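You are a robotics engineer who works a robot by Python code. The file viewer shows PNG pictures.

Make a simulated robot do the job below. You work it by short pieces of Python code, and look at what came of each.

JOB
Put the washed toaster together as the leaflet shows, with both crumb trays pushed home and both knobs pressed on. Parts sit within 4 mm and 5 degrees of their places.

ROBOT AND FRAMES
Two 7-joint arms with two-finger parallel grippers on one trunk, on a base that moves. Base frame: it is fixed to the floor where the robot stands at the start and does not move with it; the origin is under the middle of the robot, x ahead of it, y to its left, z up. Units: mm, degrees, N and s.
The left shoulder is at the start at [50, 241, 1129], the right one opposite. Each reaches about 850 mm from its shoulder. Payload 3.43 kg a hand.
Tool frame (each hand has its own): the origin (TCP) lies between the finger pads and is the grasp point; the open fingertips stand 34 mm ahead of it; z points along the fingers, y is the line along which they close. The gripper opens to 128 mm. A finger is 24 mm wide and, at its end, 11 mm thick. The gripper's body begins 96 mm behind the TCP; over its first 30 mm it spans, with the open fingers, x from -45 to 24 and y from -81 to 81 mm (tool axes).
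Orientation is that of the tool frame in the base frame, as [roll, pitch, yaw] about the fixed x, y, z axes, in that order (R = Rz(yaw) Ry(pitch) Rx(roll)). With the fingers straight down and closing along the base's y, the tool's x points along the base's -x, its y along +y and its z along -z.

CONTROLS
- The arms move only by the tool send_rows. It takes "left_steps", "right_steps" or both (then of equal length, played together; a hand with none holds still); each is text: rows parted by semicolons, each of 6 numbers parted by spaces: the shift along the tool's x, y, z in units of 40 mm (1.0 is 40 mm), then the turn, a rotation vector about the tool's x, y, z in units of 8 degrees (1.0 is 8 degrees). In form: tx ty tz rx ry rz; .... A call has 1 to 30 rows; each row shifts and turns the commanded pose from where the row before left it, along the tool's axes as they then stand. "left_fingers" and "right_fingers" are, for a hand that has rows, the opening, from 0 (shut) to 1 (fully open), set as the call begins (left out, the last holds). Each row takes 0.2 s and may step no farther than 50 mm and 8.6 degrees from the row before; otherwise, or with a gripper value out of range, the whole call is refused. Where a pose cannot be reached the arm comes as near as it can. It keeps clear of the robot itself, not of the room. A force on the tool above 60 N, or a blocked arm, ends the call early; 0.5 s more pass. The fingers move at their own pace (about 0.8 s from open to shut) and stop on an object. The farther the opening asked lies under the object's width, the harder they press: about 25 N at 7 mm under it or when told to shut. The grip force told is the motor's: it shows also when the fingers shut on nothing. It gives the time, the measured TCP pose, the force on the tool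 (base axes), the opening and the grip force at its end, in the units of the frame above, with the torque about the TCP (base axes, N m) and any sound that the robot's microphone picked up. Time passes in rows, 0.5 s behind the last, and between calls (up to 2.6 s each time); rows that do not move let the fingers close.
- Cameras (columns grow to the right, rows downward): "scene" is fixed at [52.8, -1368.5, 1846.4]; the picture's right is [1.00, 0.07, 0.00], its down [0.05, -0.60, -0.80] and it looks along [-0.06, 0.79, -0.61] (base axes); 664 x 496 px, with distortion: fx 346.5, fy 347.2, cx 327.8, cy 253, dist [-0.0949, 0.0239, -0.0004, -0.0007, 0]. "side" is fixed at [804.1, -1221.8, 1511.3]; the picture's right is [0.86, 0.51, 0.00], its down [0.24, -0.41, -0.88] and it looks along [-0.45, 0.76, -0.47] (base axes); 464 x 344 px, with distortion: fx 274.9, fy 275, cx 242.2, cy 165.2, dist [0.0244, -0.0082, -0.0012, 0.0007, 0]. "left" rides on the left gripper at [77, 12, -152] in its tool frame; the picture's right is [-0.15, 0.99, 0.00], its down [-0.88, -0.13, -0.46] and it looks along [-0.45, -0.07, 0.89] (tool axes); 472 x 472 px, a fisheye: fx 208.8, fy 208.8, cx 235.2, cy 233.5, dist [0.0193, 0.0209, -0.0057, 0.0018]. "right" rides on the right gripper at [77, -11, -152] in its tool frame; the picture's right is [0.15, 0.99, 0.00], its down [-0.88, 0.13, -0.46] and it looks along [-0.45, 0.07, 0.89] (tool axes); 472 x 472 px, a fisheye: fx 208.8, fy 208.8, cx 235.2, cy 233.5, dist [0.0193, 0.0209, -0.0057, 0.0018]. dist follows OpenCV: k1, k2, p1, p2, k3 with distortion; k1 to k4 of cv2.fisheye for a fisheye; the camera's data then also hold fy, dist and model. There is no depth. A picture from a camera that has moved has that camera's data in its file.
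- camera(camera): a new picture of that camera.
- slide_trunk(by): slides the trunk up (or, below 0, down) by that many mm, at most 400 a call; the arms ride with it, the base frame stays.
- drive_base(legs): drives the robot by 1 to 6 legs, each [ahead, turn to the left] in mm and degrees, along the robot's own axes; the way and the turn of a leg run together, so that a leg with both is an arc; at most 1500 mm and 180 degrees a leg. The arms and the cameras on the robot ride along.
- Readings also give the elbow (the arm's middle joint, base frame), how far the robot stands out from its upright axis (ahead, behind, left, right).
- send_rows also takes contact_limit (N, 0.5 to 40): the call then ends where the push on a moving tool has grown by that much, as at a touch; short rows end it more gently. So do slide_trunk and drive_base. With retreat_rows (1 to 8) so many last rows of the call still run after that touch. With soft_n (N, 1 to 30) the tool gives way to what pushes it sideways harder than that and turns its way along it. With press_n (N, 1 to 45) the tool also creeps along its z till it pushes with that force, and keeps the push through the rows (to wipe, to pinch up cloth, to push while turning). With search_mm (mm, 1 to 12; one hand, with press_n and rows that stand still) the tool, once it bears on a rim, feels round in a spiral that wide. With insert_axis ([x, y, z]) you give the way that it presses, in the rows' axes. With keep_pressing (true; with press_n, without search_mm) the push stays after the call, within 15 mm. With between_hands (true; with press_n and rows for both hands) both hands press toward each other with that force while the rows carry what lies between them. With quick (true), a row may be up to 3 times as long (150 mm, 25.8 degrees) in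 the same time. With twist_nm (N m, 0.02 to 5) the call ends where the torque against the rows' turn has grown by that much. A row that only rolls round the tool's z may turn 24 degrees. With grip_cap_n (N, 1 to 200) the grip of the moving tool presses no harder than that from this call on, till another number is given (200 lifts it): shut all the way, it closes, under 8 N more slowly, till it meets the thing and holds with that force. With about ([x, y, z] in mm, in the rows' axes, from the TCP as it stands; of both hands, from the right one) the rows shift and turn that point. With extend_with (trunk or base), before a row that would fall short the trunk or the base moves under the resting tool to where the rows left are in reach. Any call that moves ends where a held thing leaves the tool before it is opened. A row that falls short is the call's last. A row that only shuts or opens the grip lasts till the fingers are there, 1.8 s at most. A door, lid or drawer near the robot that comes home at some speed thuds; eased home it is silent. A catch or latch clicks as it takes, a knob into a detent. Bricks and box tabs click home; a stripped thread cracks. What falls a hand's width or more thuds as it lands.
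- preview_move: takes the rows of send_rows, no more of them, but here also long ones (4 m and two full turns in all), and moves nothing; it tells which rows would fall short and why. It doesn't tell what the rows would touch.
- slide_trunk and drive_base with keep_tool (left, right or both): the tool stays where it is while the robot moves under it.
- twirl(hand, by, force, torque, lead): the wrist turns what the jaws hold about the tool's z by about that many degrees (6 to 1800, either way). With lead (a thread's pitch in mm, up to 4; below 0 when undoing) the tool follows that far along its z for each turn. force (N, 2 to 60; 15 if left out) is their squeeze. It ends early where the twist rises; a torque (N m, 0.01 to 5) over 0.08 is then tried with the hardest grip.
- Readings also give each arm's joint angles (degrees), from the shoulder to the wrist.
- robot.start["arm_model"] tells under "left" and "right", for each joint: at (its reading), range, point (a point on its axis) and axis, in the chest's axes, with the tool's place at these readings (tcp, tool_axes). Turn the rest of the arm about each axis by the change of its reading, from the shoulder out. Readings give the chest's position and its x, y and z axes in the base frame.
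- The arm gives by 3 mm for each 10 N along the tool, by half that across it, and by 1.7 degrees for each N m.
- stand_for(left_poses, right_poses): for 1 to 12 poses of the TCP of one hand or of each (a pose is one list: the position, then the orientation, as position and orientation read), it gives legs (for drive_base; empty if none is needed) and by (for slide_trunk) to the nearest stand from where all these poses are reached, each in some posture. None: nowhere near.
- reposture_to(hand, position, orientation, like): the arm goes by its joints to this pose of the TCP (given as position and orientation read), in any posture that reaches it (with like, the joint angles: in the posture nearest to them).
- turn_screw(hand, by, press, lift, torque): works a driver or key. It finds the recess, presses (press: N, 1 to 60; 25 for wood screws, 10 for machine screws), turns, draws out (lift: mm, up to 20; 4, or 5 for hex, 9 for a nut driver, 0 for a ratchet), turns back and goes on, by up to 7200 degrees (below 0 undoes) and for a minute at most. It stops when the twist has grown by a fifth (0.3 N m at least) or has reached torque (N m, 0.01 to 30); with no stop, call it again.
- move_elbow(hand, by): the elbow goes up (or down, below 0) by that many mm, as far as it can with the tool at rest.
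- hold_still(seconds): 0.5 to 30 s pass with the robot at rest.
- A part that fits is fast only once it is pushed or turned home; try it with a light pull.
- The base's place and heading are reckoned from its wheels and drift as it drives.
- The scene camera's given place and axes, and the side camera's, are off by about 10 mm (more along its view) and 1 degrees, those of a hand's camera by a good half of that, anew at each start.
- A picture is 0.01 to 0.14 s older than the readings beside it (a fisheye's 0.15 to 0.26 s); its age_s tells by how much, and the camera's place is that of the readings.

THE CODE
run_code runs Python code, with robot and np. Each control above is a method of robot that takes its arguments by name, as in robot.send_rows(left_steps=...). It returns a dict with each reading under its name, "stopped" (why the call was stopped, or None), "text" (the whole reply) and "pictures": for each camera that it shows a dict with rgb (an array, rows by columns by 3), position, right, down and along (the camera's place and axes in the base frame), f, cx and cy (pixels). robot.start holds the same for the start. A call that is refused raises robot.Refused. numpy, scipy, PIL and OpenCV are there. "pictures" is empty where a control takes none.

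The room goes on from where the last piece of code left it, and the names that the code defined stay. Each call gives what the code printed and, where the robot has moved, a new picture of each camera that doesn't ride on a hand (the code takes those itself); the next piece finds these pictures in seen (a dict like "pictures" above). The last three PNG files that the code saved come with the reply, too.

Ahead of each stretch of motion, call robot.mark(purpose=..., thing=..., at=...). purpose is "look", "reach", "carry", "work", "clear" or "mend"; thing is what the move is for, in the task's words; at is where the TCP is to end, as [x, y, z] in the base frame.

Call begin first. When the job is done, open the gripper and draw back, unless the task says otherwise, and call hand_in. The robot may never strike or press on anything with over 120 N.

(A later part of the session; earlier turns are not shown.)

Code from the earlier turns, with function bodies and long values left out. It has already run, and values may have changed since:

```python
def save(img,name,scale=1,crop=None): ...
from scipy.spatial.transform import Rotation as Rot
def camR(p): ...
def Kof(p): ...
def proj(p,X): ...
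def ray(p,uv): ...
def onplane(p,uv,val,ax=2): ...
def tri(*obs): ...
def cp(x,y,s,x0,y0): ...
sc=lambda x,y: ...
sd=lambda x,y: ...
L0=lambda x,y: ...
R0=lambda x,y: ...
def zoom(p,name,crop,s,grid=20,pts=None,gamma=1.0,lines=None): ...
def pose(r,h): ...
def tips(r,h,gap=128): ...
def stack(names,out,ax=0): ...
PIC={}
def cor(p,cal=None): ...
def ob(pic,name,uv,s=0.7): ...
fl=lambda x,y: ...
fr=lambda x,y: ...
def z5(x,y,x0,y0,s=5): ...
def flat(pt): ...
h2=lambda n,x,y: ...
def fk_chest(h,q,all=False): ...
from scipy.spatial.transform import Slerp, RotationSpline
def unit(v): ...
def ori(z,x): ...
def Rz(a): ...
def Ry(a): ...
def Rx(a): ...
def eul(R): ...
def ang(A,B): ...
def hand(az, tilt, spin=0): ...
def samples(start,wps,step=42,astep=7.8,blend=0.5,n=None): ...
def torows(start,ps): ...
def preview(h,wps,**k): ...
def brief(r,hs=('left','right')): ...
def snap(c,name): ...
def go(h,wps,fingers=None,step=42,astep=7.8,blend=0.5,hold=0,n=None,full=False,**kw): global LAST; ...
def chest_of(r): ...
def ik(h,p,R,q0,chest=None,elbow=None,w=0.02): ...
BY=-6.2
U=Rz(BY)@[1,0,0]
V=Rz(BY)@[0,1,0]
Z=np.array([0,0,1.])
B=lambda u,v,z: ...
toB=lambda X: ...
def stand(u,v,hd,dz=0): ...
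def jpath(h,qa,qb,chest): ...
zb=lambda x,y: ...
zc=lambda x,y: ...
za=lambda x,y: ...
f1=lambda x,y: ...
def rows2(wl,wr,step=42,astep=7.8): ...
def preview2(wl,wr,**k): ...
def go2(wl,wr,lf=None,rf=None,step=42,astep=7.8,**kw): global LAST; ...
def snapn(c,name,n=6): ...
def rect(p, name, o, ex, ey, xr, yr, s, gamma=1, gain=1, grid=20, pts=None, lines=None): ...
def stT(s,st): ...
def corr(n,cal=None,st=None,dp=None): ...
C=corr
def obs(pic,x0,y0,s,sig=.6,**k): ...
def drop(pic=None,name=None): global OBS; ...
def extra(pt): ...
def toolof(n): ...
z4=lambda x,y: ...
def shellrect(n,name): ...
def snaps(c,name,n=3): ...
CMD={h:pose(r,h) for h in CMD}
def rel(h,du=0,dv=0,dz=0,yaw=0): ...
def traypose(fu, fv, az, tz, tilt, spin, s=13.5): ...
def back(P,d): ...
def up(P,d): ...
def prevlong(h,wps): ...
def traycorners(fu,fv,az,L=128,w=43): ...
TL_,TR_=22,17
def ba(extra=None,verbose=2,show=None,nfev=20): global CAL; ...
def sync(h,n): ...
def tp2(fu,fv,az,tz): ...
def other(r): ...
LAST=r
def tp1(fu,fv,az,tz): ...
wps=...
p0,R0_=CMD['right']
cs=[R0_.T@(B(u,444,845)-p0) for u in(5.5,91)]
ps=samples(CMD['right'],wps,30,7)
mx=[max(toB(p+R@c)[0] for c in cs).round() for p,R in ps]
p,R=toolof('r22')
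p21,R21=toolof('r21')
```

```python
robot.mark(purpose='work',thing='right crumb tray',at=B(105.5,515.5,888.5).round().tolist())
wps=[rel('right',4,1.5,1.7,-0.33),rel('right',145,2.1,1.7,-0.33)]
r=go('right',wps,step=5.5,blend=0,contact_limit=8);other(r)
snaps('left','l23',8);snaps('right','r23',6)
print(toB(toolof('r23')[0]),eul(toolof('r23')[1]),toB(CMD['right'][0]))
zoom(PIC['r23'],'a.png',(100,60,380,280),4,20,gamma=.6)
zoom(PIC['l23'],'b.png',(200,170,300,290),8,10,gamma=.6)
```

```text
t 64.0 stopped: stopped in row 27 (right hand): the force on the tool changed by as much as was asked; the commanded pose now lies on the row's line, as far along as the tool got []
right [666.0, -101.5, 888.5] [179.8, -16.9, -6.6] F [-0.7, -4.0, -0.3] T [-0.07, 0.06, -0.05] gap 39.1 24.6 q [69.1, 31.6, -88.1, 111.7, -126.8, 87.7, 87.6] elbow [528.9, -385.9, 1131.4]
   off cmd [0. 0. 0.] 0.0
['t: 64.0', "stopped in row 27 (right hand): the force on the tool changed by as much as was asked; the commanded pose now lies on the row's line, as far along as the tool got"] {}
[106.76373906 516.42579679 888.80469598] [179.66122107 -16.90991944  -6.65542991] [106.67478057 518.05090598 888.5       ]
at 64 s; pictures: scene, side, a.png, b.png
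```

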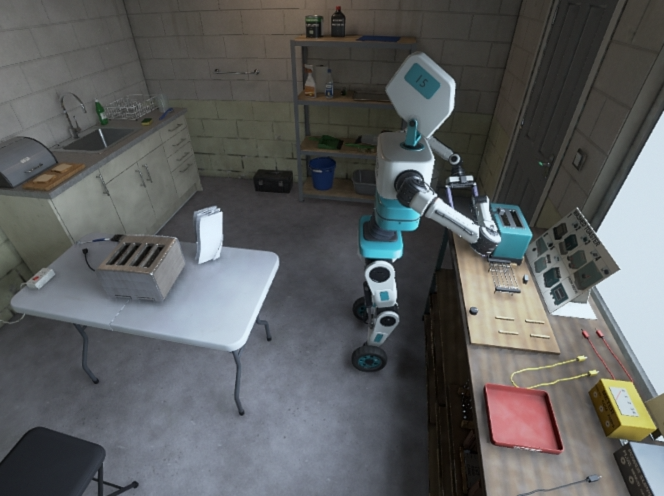

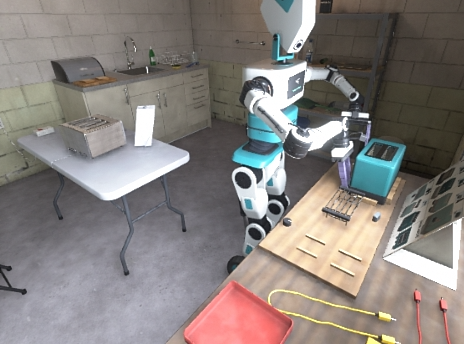

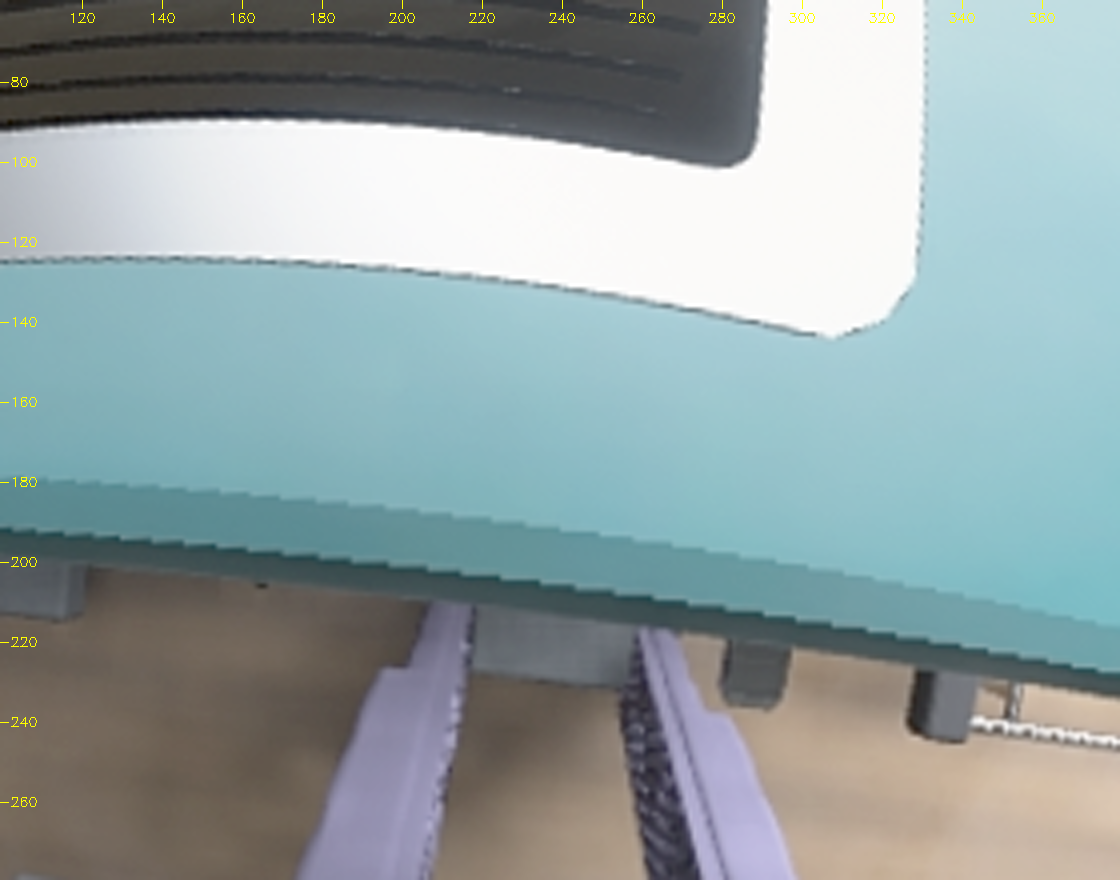

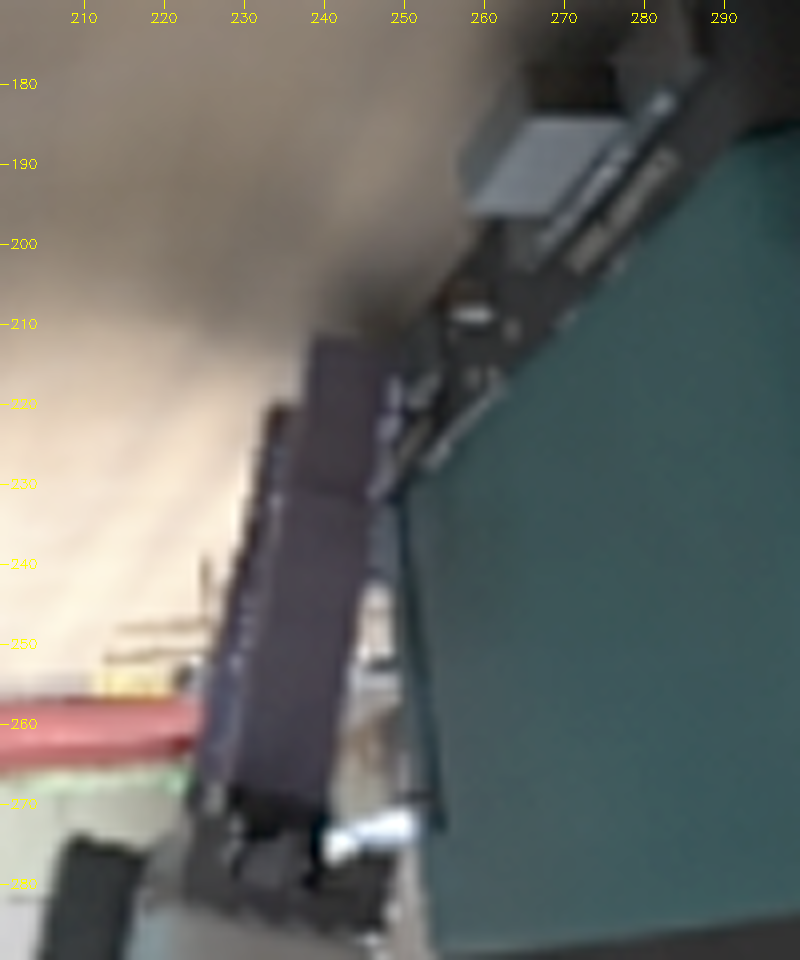

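```python
r=go('right',[rel('right',4,-1.5,0)],step=2.5,hold=1);other(r)
snaps('right','r24',6)
print(toB(toolof('r24')[0]),eul(toolof('r24')[1]),toB(CMD['right'][0]))
for i,n in enumerate(['r3','r5','r13','r2']):
    rect(C(n),'a%d.png'%i,B(0,0,859.3),V,U,(400,335),(250,305),10,gamma=.9,grid=5)
stack(['a0.png','a1.png'],'a4.png',1);stack(['a2.png','a3.png'],'a5.png',1);stack(['a4.png','a5.png'],'a.png')
rect(C('r24'),'b1.png',B(0,0,968),V,U,(525,475),(115,150),14,gamma=.7,grid=5)
zoom(PIC['r22'],'b2.png',(275,0,325,35),14,5,gamma=.7)
zoom(PIC['l22'],'b3.png',(235,255,270,285),14,5,gamma=.7)
zoom(PIC['r15'],'b4.png',(340,5,390,40),14,5,gamma=.7)
stack(['b1.png','b2.png'],'b5.png',1);stack(['b3.png','b4.png'],'b6.png',1);stack(['b5.png','b6.png'],'b.png')
```

```text
t 64.8 stopped: None []
right [666.4, -101.7, 888.7] [179.7, -16.4, -6.5] F [-9.3, -2.2, -0.7] T [-0.06, 0.26, -0.12] gap 39.1 25.0 q [69.1, 31.6, -87.9, 111.3, -126.2, 87.5, 87.0] elbow [527.4, -385.0, 1132.4]
   off cmd [-3.4  1.7  0.2] 0.51
['t: 64.8'] {}
[105.57759987 518.16338379 887.24684943] [179.62389633 -16.46091667  -6.47762001] [110.67478057 516.55090598 888.5       ]
at 65 s; pictures: scene, side, a.png, b.png
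```

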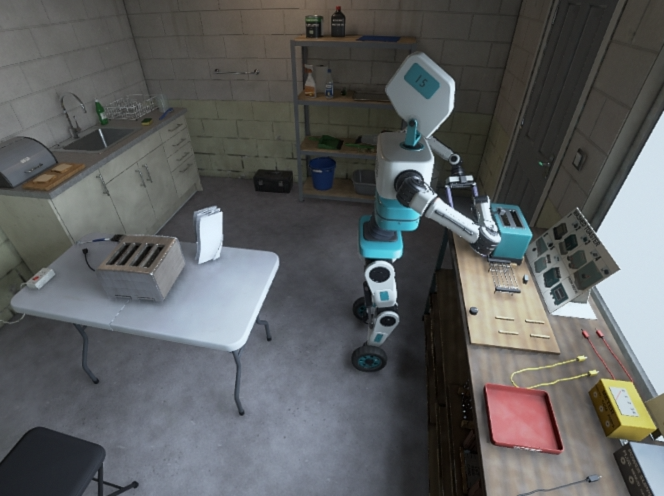

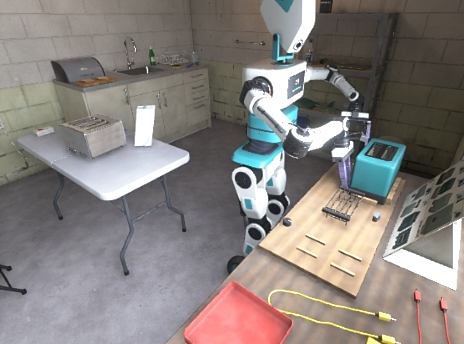

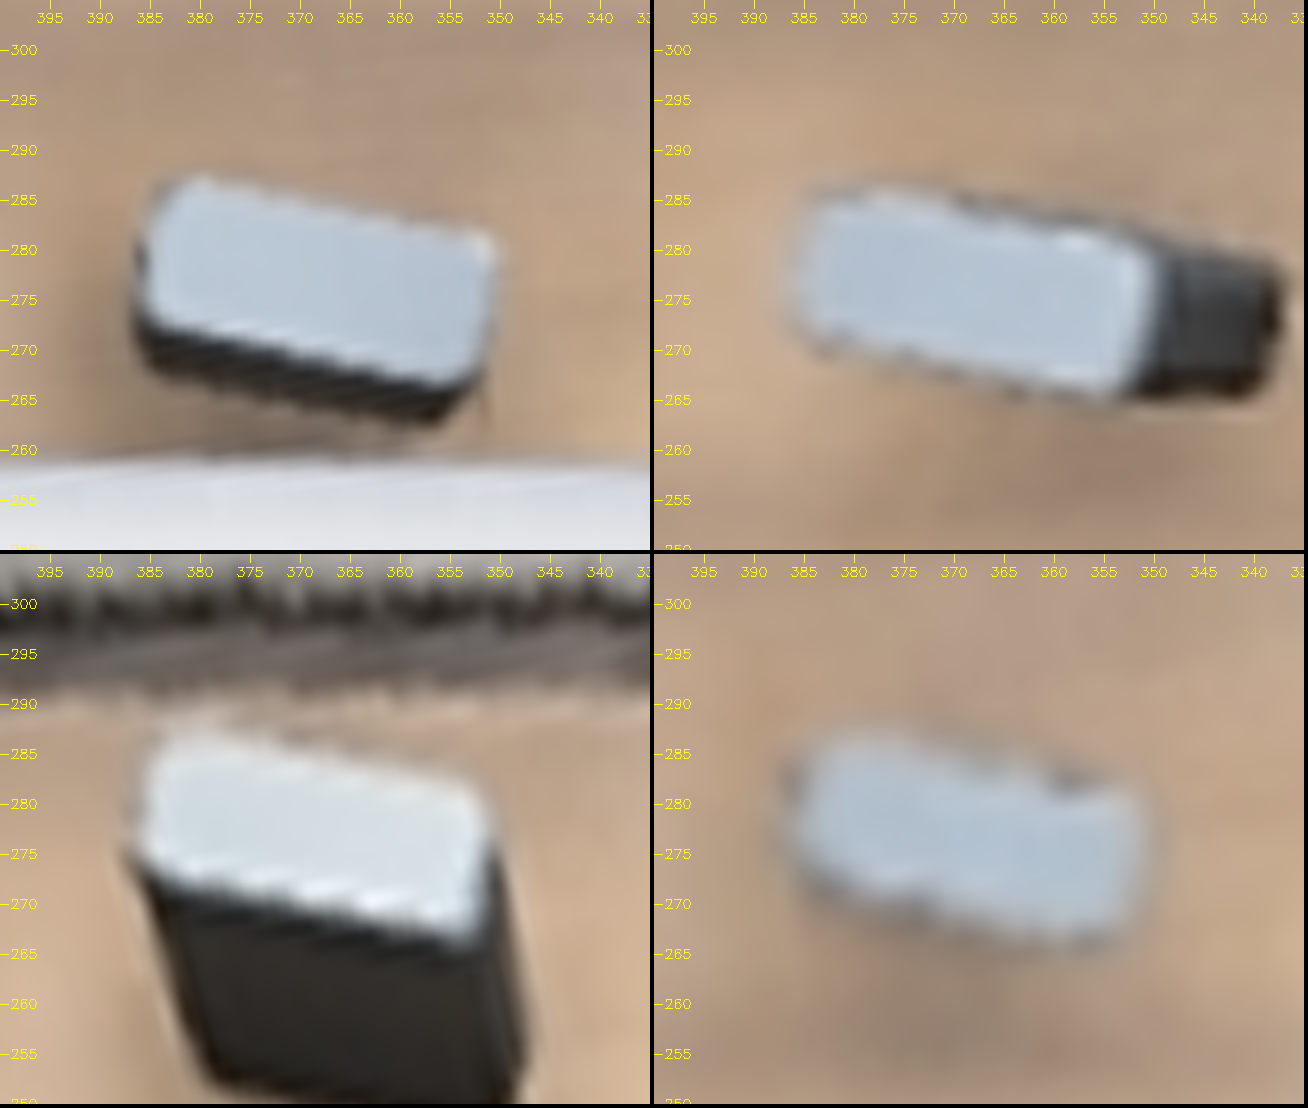

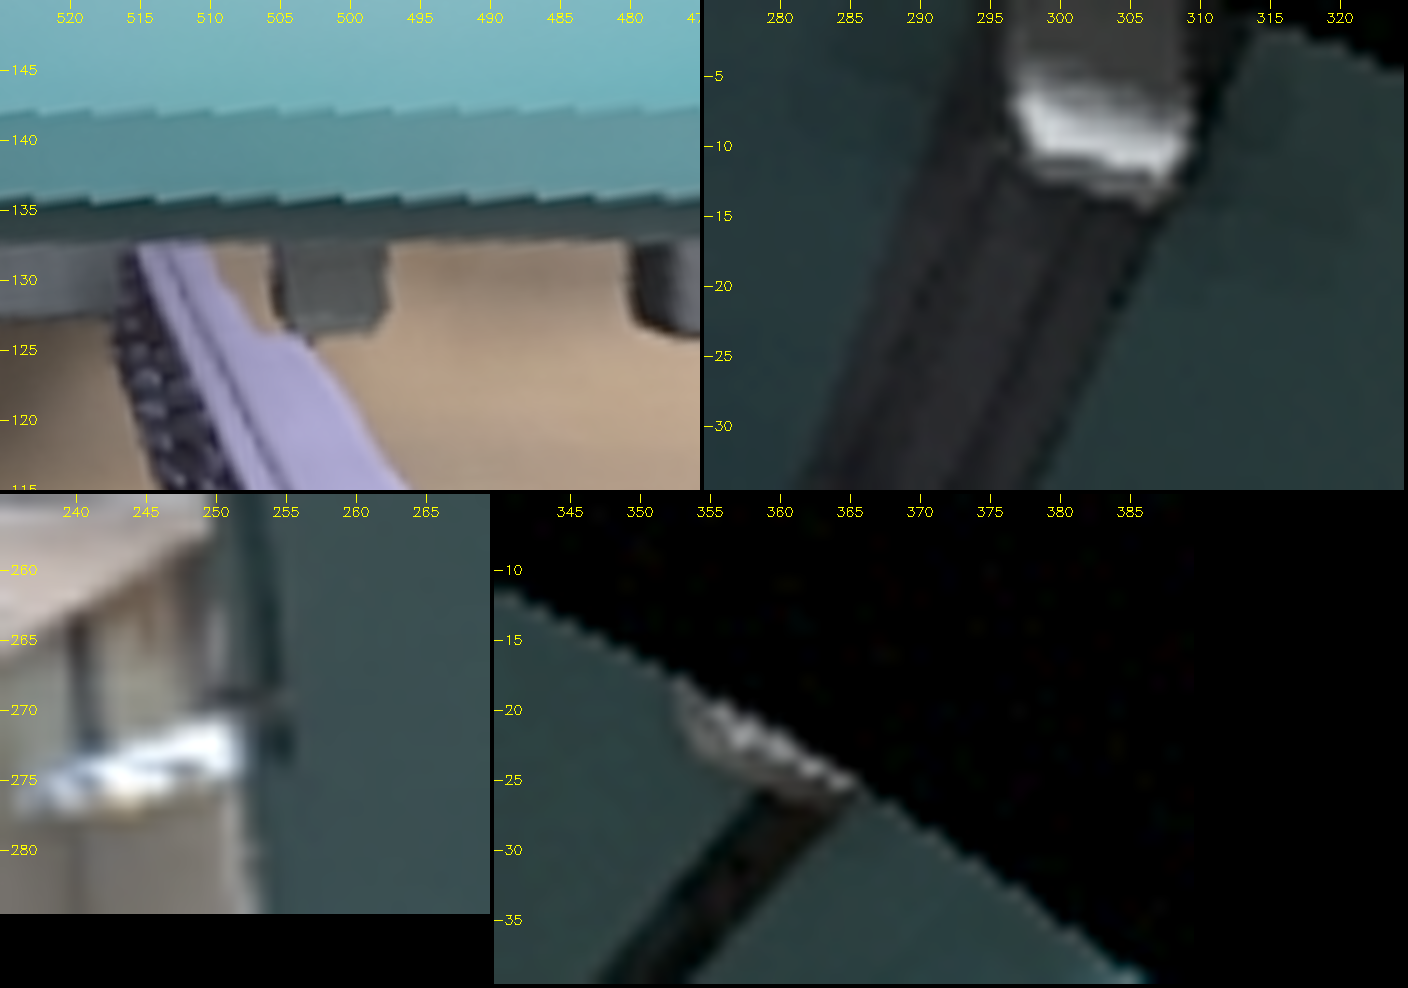

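```python
def levpick(phi,spin,az=79.5,c=(276.5,368),tz=848.5):
    R=hand(BY+az,phi,spin);return (B(*c,tz)-34*R[:,2],R)
def Rtip(az0,az1=0.3):
    # turns a thing whose l axis points to board azimuth az0 so that down -> into the toaster, l -> +v
    l0=Rz(BY+az0)@[1,0,0];A=np.stack([-Z,l0,np.cross(-Z,l0)],1)
    n1=Rz(BY+az1)@[1,0,0];l1=Rz(BY+az1)@[0,1,0];Bm=np.stack([n1,l1,np.cross(n1,l1)],1)
    return Bm@A.T
def moved(P,o0,o1,T): return (o1+T@(P[0]-o0),T@P[1])
qn=np.array(LAST['right_joint angles'])
for phi in(30,35,40):
  for spin in(180,0):
    g=levpick(phi,spin);T=Rtip(79.5);o0=B(276.5,368,838.3)
    q=qn.copy();out=[]
    if spin==180: q[6]=150
    else: q[6]=-30
    for P in [back(g,60),g,moved(g,o0,B(200,380,1000),Rot.from_rotvec(Rot.from_matrix(T).as_rotvec()*.5).as_matrix()),moved(g,o0,B(115,501,967.5),T),moved(g,o0,B(135,501,967.5),T)]:
        q,e,el=ik('right',*P,q);print(phi,spin,q,e,el,(P[0]-236*P[1][:,2]).round())
```

```text
30 180 [ 62.  48. -56.  63. -85.  79. 114.] 0.0 [ 472. -459. 1133.] [ 771. -427. 1134.]
30 180 [ 58.  42. -58.  59. -87.  73. 113.] 0.0 [ 483. -437. 1111.] [ 780. -398. 1082.]
30 180 [  45.   83.  -56.  128. -122.   34.  146.] 0.0 [ 319. -547. 1197.] [ 547. -354. 1167.]
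30 180 [ -31.   20.  -14.  129. -164.    4.   84.] 0.0 [ 139. -346.  966.] [ 416. -229.  968.]
30 180 [ -26.   21.  -14.  127. -163.    6.   85.] 0.0 [ 159. -347.  958.] [ 436. -231.  968.]
30 0 [ 62.  48. -56.  63. -85.  79. -66.] 0.0 [ 472. -459. 1133.] [ 771. -427. 1134.]
30 0 [ 58.  42. -58.  59. -87.  73. -68.] 0.0 [ 483. -437. 1111.] [ 780. -398. 1082.]
30 0 [  45.   83.  -56.  128. -122.   34.  -34.] 0.0 [ 319. -547. 1197.] [ 547. -354. 1167.]
30 0 [ -31.   20.  -14.  129. -164.    4.  -96.] 0.0 [ 139. -346.  966.] [ 416. -229.  968.]
30 0 [ -26.   21.  -14.  127. -163.    6.  -95.] 0.0 [ 159. -347.  958.] [ 436. -231.  968.]
35 180 [ 58.  48. -53.  61. -81.  78. 109.] 0.0 [ 464. -462. 1124.] [ 764. -450. 1119.]
35 180 [ 56.  43. -54.  57. -83.  72. 108.] 0.0 [ 476. -439. 1103.] [ 774. -417. 1070.]
35 180 [  43.   85.  -56.  125. -110.   26.  133.] 0.0 [ 311. -549. 1202.] [ 552. -375. 1157.]
35 180 [ 12.  62. -69. 128. -78. -42.  26.] 0.0 [ 313. -508. 1072.] [ 426. -250.  968.]
35 180 [ 14.  61. -68. 126. -76. -40.  27.] 0.0 [ 320. -505. 1070.] [ 446. -252.  968.]
35 0 [ 58.  48. -53.  61. -81.  78. -71.] 0.0 [ 464. -462. 1124.] [ 764. -450. 1119.]
35 0 [ 56.  43. -54.  57. -83.  72. -72.] 0.0 [ 476. -439. 1103.] [ 774. -417. 1070.]
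35 0 [  43.   85.  -56.  125. -110.   26.  -47.] 0.0 [ 311. -549. 1202.] [ 552. -375. 1157.]
35 0 [ -28.   29.  -15.  128. -160.    2.  -93.] 0.0 [ 161. -390.  978.] [ 426. -250.  968.]
35 0 [ -24.   30.  -16.  126. -159.    3.  -92.] 0.0 [ 180. -392.  971.] [ 446. -252.  968.]
40 180 [ 55.  48. -48.  58. -78.  78. 104.] 0.0 [ 457. -463. 1114.] [ 758. -472. 1101.]
40 180 [ 53.  42. -50.  54. -80.  73. 103.] 0.0 [ 470. -439. 1093.] [ 769. -435. 1055.]
40 180 [ 41.  85. -55. 121. -91.  21. 113.] 0.0 [ 307. -550. 1204.] [ 558. -395. 1147.]
40 180 [ 11.  65. -65. 126. -84. -36.  35.] 0.0 [ 309. -515. 1084.] [ 439. -270.  968.]
40 180 [ 13.  64. -64. 124. -83. -33.  36.] 0.0 [ 316. -512. 1080.] [ 459. -272.  968.]
40 0 [ 55.  48. -48.  58. -78.  78. -76.] 0.0 [ 457. -463. 1114.] [ 758. -472. 1101.]
40 0 [ 53.  42. -50.  54. -80.  73. -77.] 0.0 [ 470. -439. 1093.] [ 769. -435. 1055.]
40 0 [ 41.  85. -55. 121. -91.  21. -67.] 0.0 [ 307. -550. 1204.] [ 558. -395. 1147.]
40 0 [  11.   65.  -65.  126.  -84.  -36. -145.] 0.0 [ 309. -515. 1084.] [ 439. -270.  968.]
40 0 [  13.   64.  -64.  124.  -83.  -33. -144.] 0.0 [ 316. -512. 1080.] [ 459. -272.  968.]
at 65 s; pictures: none, as the robot has not moved
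```

```python
def part(T,s): return Rot.from_rotvec(Rot.from_matrix(T).as_rotvec()*s).as_matrix()
o0=B(276.5,368,838.3);T=Rtip(79.5)
for phi in(25,30,35):
  for spin in(180,0):
    g=levpick(phi,spin)
    start=[(CMD['right'][0]-U*35+Z*60,CMD['right'][1])]
    mid=(B(130,360,1010),Slerp([0,1],Rot.from_matrix([CMD['right'][1],g[1]]))(.5).as_matrix())
    w=start+[mid,back(g,60),g,up(g,70),moved(g,o0,B(235,380,990),part(T,.25)),moved(g,o0,B(170,400,1010),part(T,.5)),moved(g,o0,B(110,440,1000),part(T,.75)),moved(g,o0,B(100,501,967.5),T),moved(g,o0,B(136,501,967.5),T)]
    print(phi,spin,end=' ');prevlong('right',w)
```

```text
25 180 right right hand would fall short: row 8, 9, 10 (row 8: joint 4, 7 at its end (1 is at the shoulder); short by 57.0 mm and 16.0 degrees; another posture of the arm reaches the last pose; with extend_with the robot looks for a place from which the rows are in reach)
25 0 right right hand would fall short: row 8, 9, 10 (row 8: joint 4 at its end (1 is at the shoulder); short by 58.0 mm and 16.0 degrees; another posture of the arm reaches the last pose; with extend_with the robot looks for a place from which the rows are in reach)
30 180 right right hand would fall short: row 8, 9 (row 8: joint 4, 7 at its end (1 is at the shoulder); short by 52.0 mm and 15.0 degrees; another posture of the arm reaches the last pose; with extend_with the robot looks for a place from which the rows are in reach)
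30 0 right right hand would fall short: row 8, 9, 10 (row 8: joint 4, 5 at its end (1 is at the shoulder); short by 47.0 mm and 14.0 degrees; another posture of the arm reaches the last pose; with extend_with the robot looks for a place from which the rows are in reach)
35 180 right right hand would fall short: row 8 (row 8: joint 4 at its end (1 is at the shoulder); short by 10.0 mm and 2.0 degrees; another posture of the arm reaches the last pose; with extend_with the robot looks for a place from which the rows are in reach)
35 0 right right hand would fall short: row 8 (row 8: joint 4, 5 at its end (1 is at the shoulder); short by 16.0 mm and 4.0 degrees; another posture of the arm reaches the last pose; with extend_with the robot looks for a place from which the rows are in reach)
at 65 s; pictures: scene, side
```

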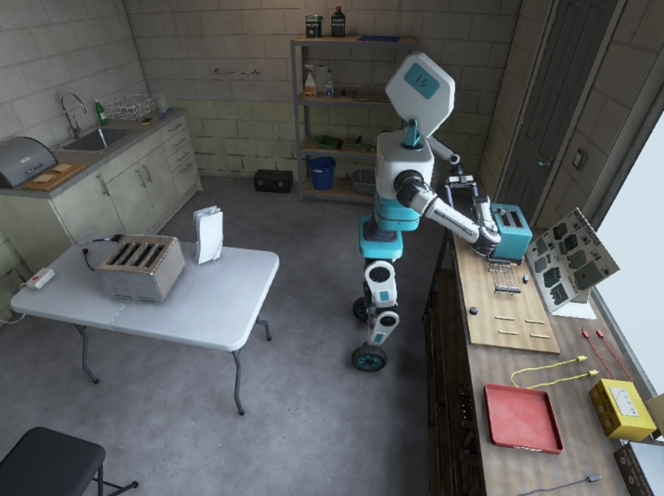

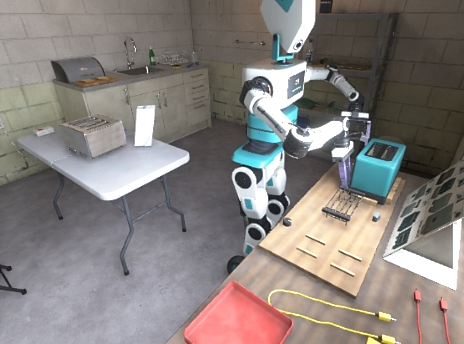

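```python
def levcarry(g,o0,T):
    return [up(g,55),moved(g,o0,B(262,372,965),part(T,.25)),moved(g,o0,B(230,385,1000),part(T,.62)),moved(g,o0,B(180,400,1000),part(T,.95)),moved(g,o0,B(112,430,985),T),moved(g,o0,B(108,480,970),T),moved(g,o0,B(116,501,967.5),T)]
for phi,spin in((35,180),(38,180),(35,0),(32,180)):
    g=levpick(phi,spin)
    start=[(CMD['right'][0]-U*35+Z*60,CMD['right'][1])]
    mid=(B(130,360,1010),Slerp([0,1],Rot.from_matrix([CMD['right'][1],g[1]]))(.5).as_matrix())
    w=start+[mid,back(g,60),g]+levcarry(g,o0,T)+[moved(g,o0,B(146,501,967.5),T),back(moved(g,o0,B(136,501,967.5),T),30)]
    print(phi,spin,end=' ');prevlong('right',w)
```

```text
35 180 right every row is in reach
38 180 right every row is in reach
35 0 right every row is in reach
32 180 right every row is in reach
at 65 s; pictures: scene, side
```

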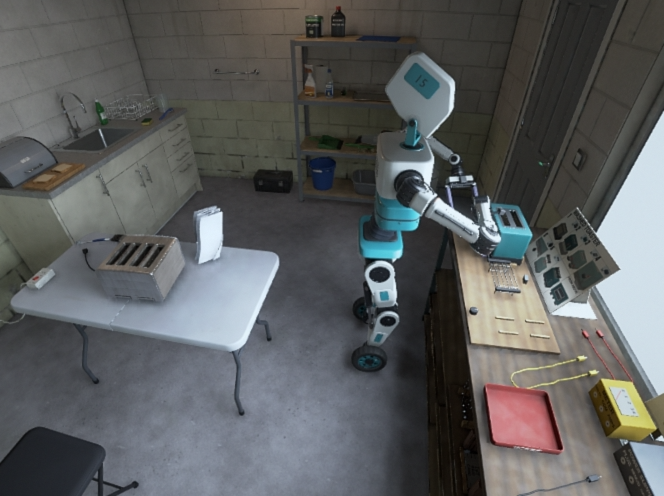

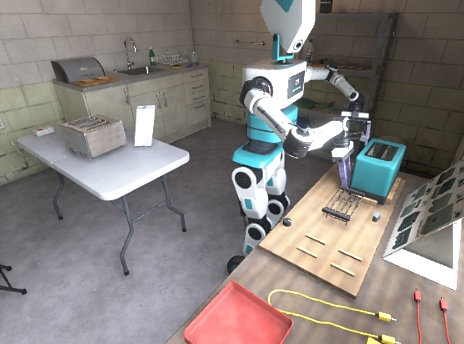

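```python
def handpts(gap,h='right'):
    P=[]
    for sg in(-1,1):
        for z in np.linspace(-96,34,14):
            th=11 if z>-4 else 16+6*(-4-z)/92
            for x in(-12,0,12):
                for y in(gap/2,gap/2+th): P.append([x,sg*y,z])
    nf=len(P)
    for z in(-96,-126,-160):
        for x in np.linspace(-45,24 if z>-130 else 40,4):
            for y in np.linspace(-81,81,9): P.append([x,y,z])
    for z in(-170,-200,-236,-270):
        for a in np.arange(0,6.28,.5): P.append([45*np.cos(a),45*np.sin(a),z])
    for dx in(-19,19):
        for dy in(-19,19):
            for dz in(-19,19): P.append([85+dx,(-13 if h=='right' else 13)+dy,-168+dz])
    return np.array(P),nf
def boxd(X,lo,hi): return np.linalg.norm(np.maximum(np.maximum(np.array(lo)-X,X-np.array(hi)),0),axis=1)
OBST={'toaster':((133,463,838),(279,717,1016)),'rack':((112,236,838),(214,432,891)),'stem':((125,496,965),(140,506,970)),'tabR':((110,494,850),(133,538,868)),'tabL':((110,642,850),(133,686,868))}
def clear(ps,gap,h='right',skip=()):
    P,nf=handpts(gap,h);out={}
    for i,(p,R) in enumerate(ps):
        X=toB(p+P@R.T)
        for part_,Y in(('f',X[:nf]),('b',X[nf:])):
            d={k:boxd(Y,*v).min() for k,v in OBST.items() if k not in skip}
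            d['board']=boxd(Y,(-12,-900,700),(700,800,838.3)).min()
            d['leaflet']=(-(Y[:,0]-341)*.868+(Y[:,2]-825)*.496).min()
            for k,v in d.items():
                if (k+part_) not in out or v<out[k+part_][0]: out[k+part_]=(round(float(v),1),i)
    return {k:v for k,v in out.items() if v[0]<45}
PHI=35;gl=levpick(PHI,180)
c0=(CMD['right'][0]-U*4,CMD['right'][1])
mid=(B(140,370,1000),Slerp([0,1],Rot.from_matrix([CMD['right'][1],gl[1]]))(.5).as_matrix())
wps=[(c0[0]-U*38+Z*55,c0[1]),(B(70,430,975),Slerp([0,1],Rot.from_matrix([CMD['right'][1],gl[1]]))(.25).as_matrix()),(B(170,330,985),Slerp([0,1],Rot.from_matrix([CMD['right'][1],gl[1]]))(.7).as_matrix()),back(gl,55)]
ps=samples(c0,wps);print(len(ps),clear(ps,56));print(clear([back(gl,55),back(gl,25),gl],36))
print(clear(samples(gl,levcarry(gl,o0,T)),16))
```

```text
16 {'toasterf': (19.3, 5), 'rackf': (8.0, 14), 'stemf': (31.2, 3), 'tabRf': (26.0, 0)}
{'rackf': (19.6, 2), 'boardf': (3.3, 2), 'leafletf': (41.0, 2)}
{'toasterf': (20.3, 15), 'rackf': (40.4, 0), 'stemf': (14.3, 15), 'boardf': (44.2, 0)}
at 65 s; pictures: none, as the robot has not moved
```

```python
robot.mark(purpose='clear',thing='right crumb tray',at=wps[0][0].round().tolist())
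r=go('right',[rel('right',-3,0,0)],fingers=54/128,hold=2)
wps[2]=(B(200,335,1000),wps[2][1])
ps=samples(CMD['right'],wps);print(len(ps),clear(ps,54))
robot.mark(purpose='reach',thing='lever knob',at=gl[0].round().tolist())
r=go('right',wps,hold=1)
snaps('right','r25',6);snaps('left','l25',8)
print(toB(toolof('r25')[0]),eul(toolof('r25')[1]),toB(CMD['right'][0]))
zoom(PIC['r25'],'a.png',(100,100,400,310),4,20,gamma=.7)
zoom(PIC['l25'],'b.png',(200,170,300,290),8,10,gamma=.6)
rect(C('r25'),'c.png',B(0,0,859.3),V,U,(400,325),(245,310),12,gamma=.8,grid=5)
```

```text
t 65.7 stopped: None []
right [667.6, -103.0, 889.3] [179.9, -17.0, -6.6] F [-0.2, 0.3, -0.4] T [0.03, -0.05, -0.02] gap 54.0 0.0 q [69.2, 31.9, -87.8, 111.7, -126.7, 87.5, 87.1] elbow [527.5, -385.6, 1126.8]
   off cmd [0.8 0.1 0.8] 0.14
16 {'toasterf': (16.6, 5), 'rackf': (11.8, 14), 'stemf': (31.4, 3), 'tabRf': (25.5, 0)}
t 69.3 stopped: None []
right [802.5, -319.1, 921.0] [180.0, 35.1, -106.8] F [0.4, -0.7, -0.5] T [0.03, 0.0, -0.02] gap 54.0 0.1 q [62.0, 49.9, -61.1, 60.6, -75.4, 74.2, 108.1] elbow [466.4, -466.8, 1137.2]
   off cmd [-1.5 -1.2 -0.4] 0.14
[266.52673591 316.46801625 920.77633748] [ 179.99679536   35.12134077 -106.92457638] [267.19718571 317.80650571 921.40453194]
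at 69 s; pictures: scene, side, a.png, b.png, c.png
```

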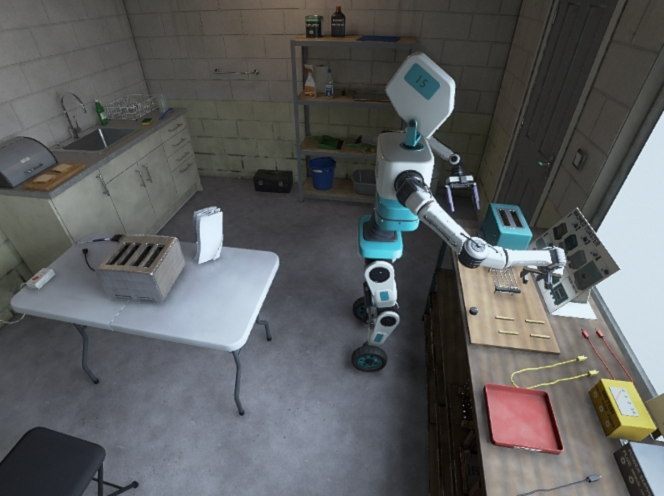

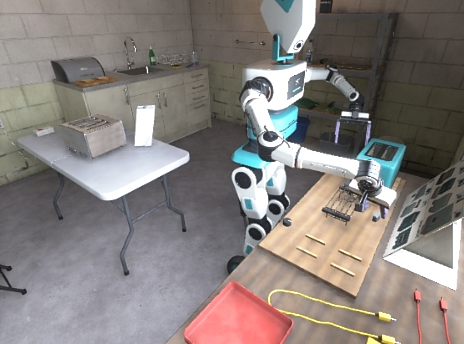

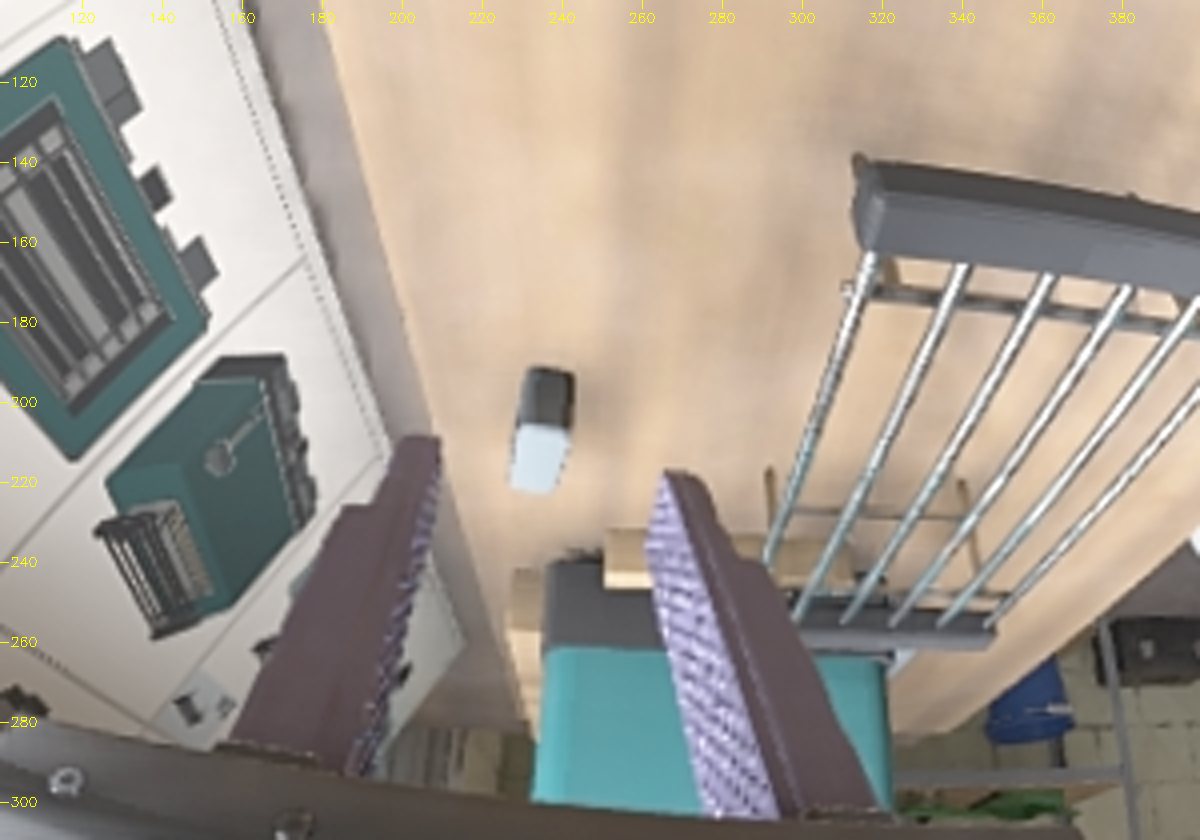

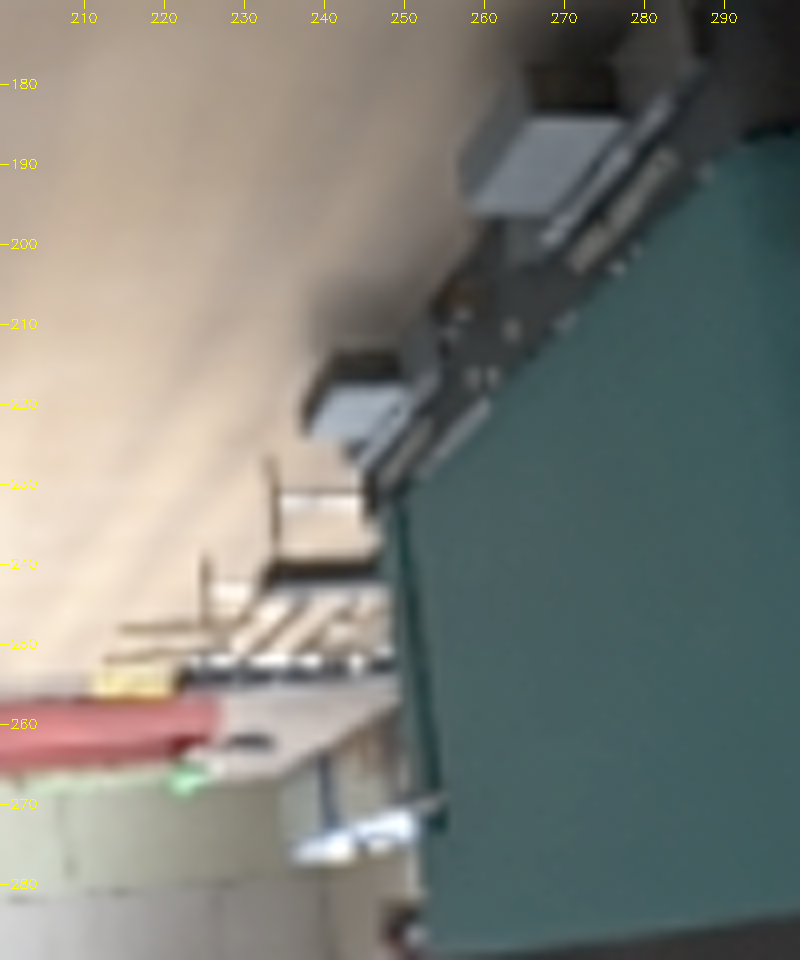

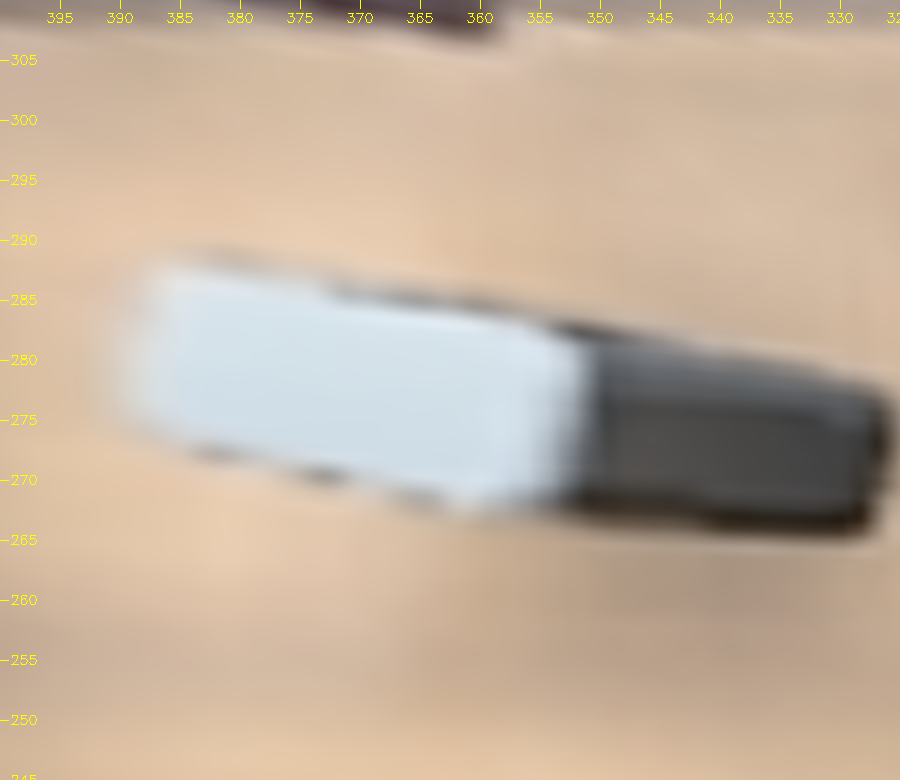

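```python
sync('right','r25')
l0=Rz(BY+79.5)@[1,0,0]
kc=B(277.2,368,838.3)
R=hand(BY+79.5,PHI,180);gl=(kc+l0*5+Z*10.7-34*R[:,2],R)
r=go('right',[back(gl,15),gl],step=14,blend=.3,fingers=36/128,hold=1)
snaps('right','r26',6)
print(toB(toolof('r26')[0]),eul(toolof('r26')[1]),toB(CMD['right'][0]))
zoom(PIC['r26'],'a.png',(190,175,290,255),10,10,gamma=.7)
ey=unit(B(491,200,1084)-B(344,200,827))
rect(C('r25'),'b.png',B(342,619,826),-V,ey,(205,420),(0,140),6,gamma=.8,gain=1.1,grid=0)
```

```text
t 70.8 stopped: None []
right [817.0, -282.4, 876.4] [179.9, 35.2, -106.3] F [0.5, 0.5, -0.2] T [-0.02, 0.0, -0.03] gap 35.9 0.1 q [59.9, 43.4, -62.6, 56.1, -77.2, 69.6, 107.0] elbow [480.1, -441.2, 1117.0]
   off cmd [ 1.8  0.6 -0.5] 0.51
[274.9283994  353.85270226 877.72549329] [-179.88540054   35.10917429 -106.29872015] [274.55729352 353.74123178 876.85116951]
at 71 s; pictures: scene, side, a.png, b.png
```

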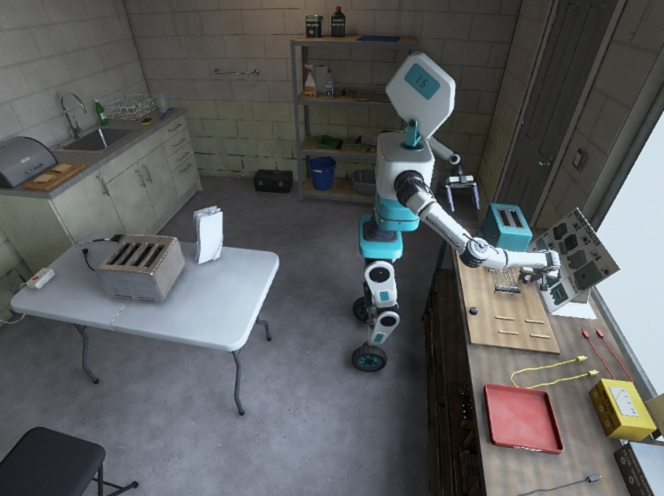

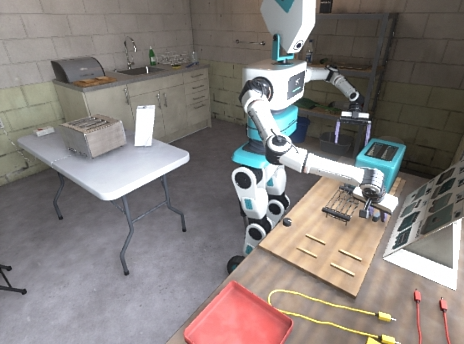

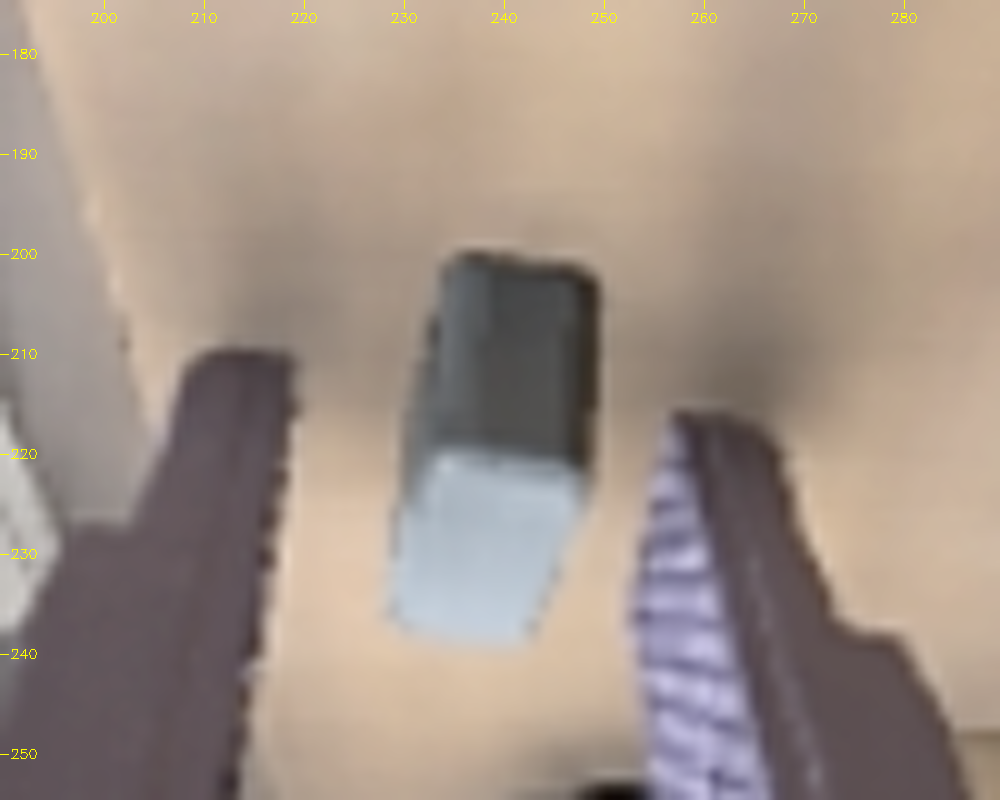

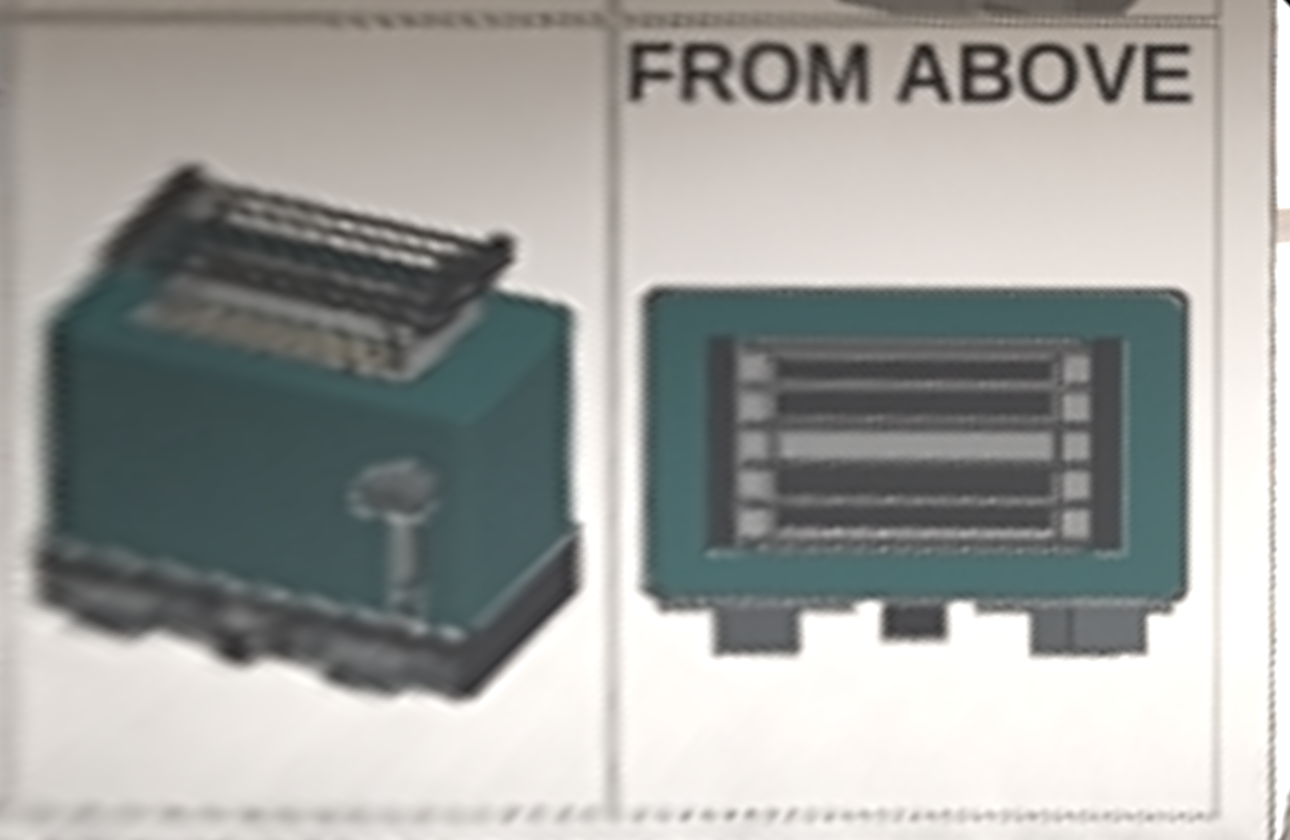

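```python
r=go('right',[CMD['right']],fingers=0.0)
snaps('right','r27',6)
print(toB(toolof('r27')[0]),eul(toolof('r27')[1]),toB(CMD['right'][0]))
def boxlines(p,o,Rk,hx,hy,z0,z1):
    c=lambda x,y,z:o+Rk@np.array([x,y,z])
    L=[]
    for z in(z0,z1): L.append(proj(p,[c(-hx,-hy,z),c(hx,-hy,z),c(hx,hy,z),c(-hx,hy,z),c(-hx,-hy,z)]))
    for x in(-hx,hx):
        for y in(-hy,hy): L.append(proj(p,[c(x,y,z0),c(x,y,z1)]))
    return L
p27,R27=toolof('r27')
ymid=R27[:,1]
for i,n in enumerate(['r26','r27']):
    k=kc if n=='r26' else kc-ymid*((kc+Z*11-p27)@ymid)
    zoom(PIC[n],'a%d.png'%i,(210,190,270,250),11,10,gamma=.7,lines=boxlines(C(n),k,Rz(BY+79.5),17,8,0,22))
stack(['a0.png','a1.png'],'a.png',1)
for n,uv in (('r26',(240.3,220.5)),('r26',(242,200.7)),('r26',(235.5,238.5))):
    print(toB(onplane(C(n),uv,860.5)),toB(onplane(C(n),uv,838.3)))
```

```text
t 71.5 stopped: None []
right [817.0, -282.5, 876.4] [-180.0, 35.2, -106.3] F [-0.5, -0.3, 0.0] T [0.01, 0.02, -0.01] gap 15.5 24.6 q [59.9, 43.5, -62.6, 56.2, -77.2, 69.6, 107.0] elbow [480.1, -441.2, 1117.0]
   off cmd [ 1.8  0.5 -0.5] 0.45
[274.95358729 353.84306867 877.71234815] [-179.87247405   35.10494316 -106.29573412] [274.55729352 353.74123178 876.85116951]
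[272.73435573 349.69534071 860.5       ] [275.55517688 385.25941214 838.3       ]
[270.50046516 320.90552022 860.5       ] [272.81243348 349.91162422 838.3       ]
[278.82742889 385.18037581 860.5       ] [283.03617726 428.82750232 838.3       ]
at 72 s; pictures: scene, side, a.png
```

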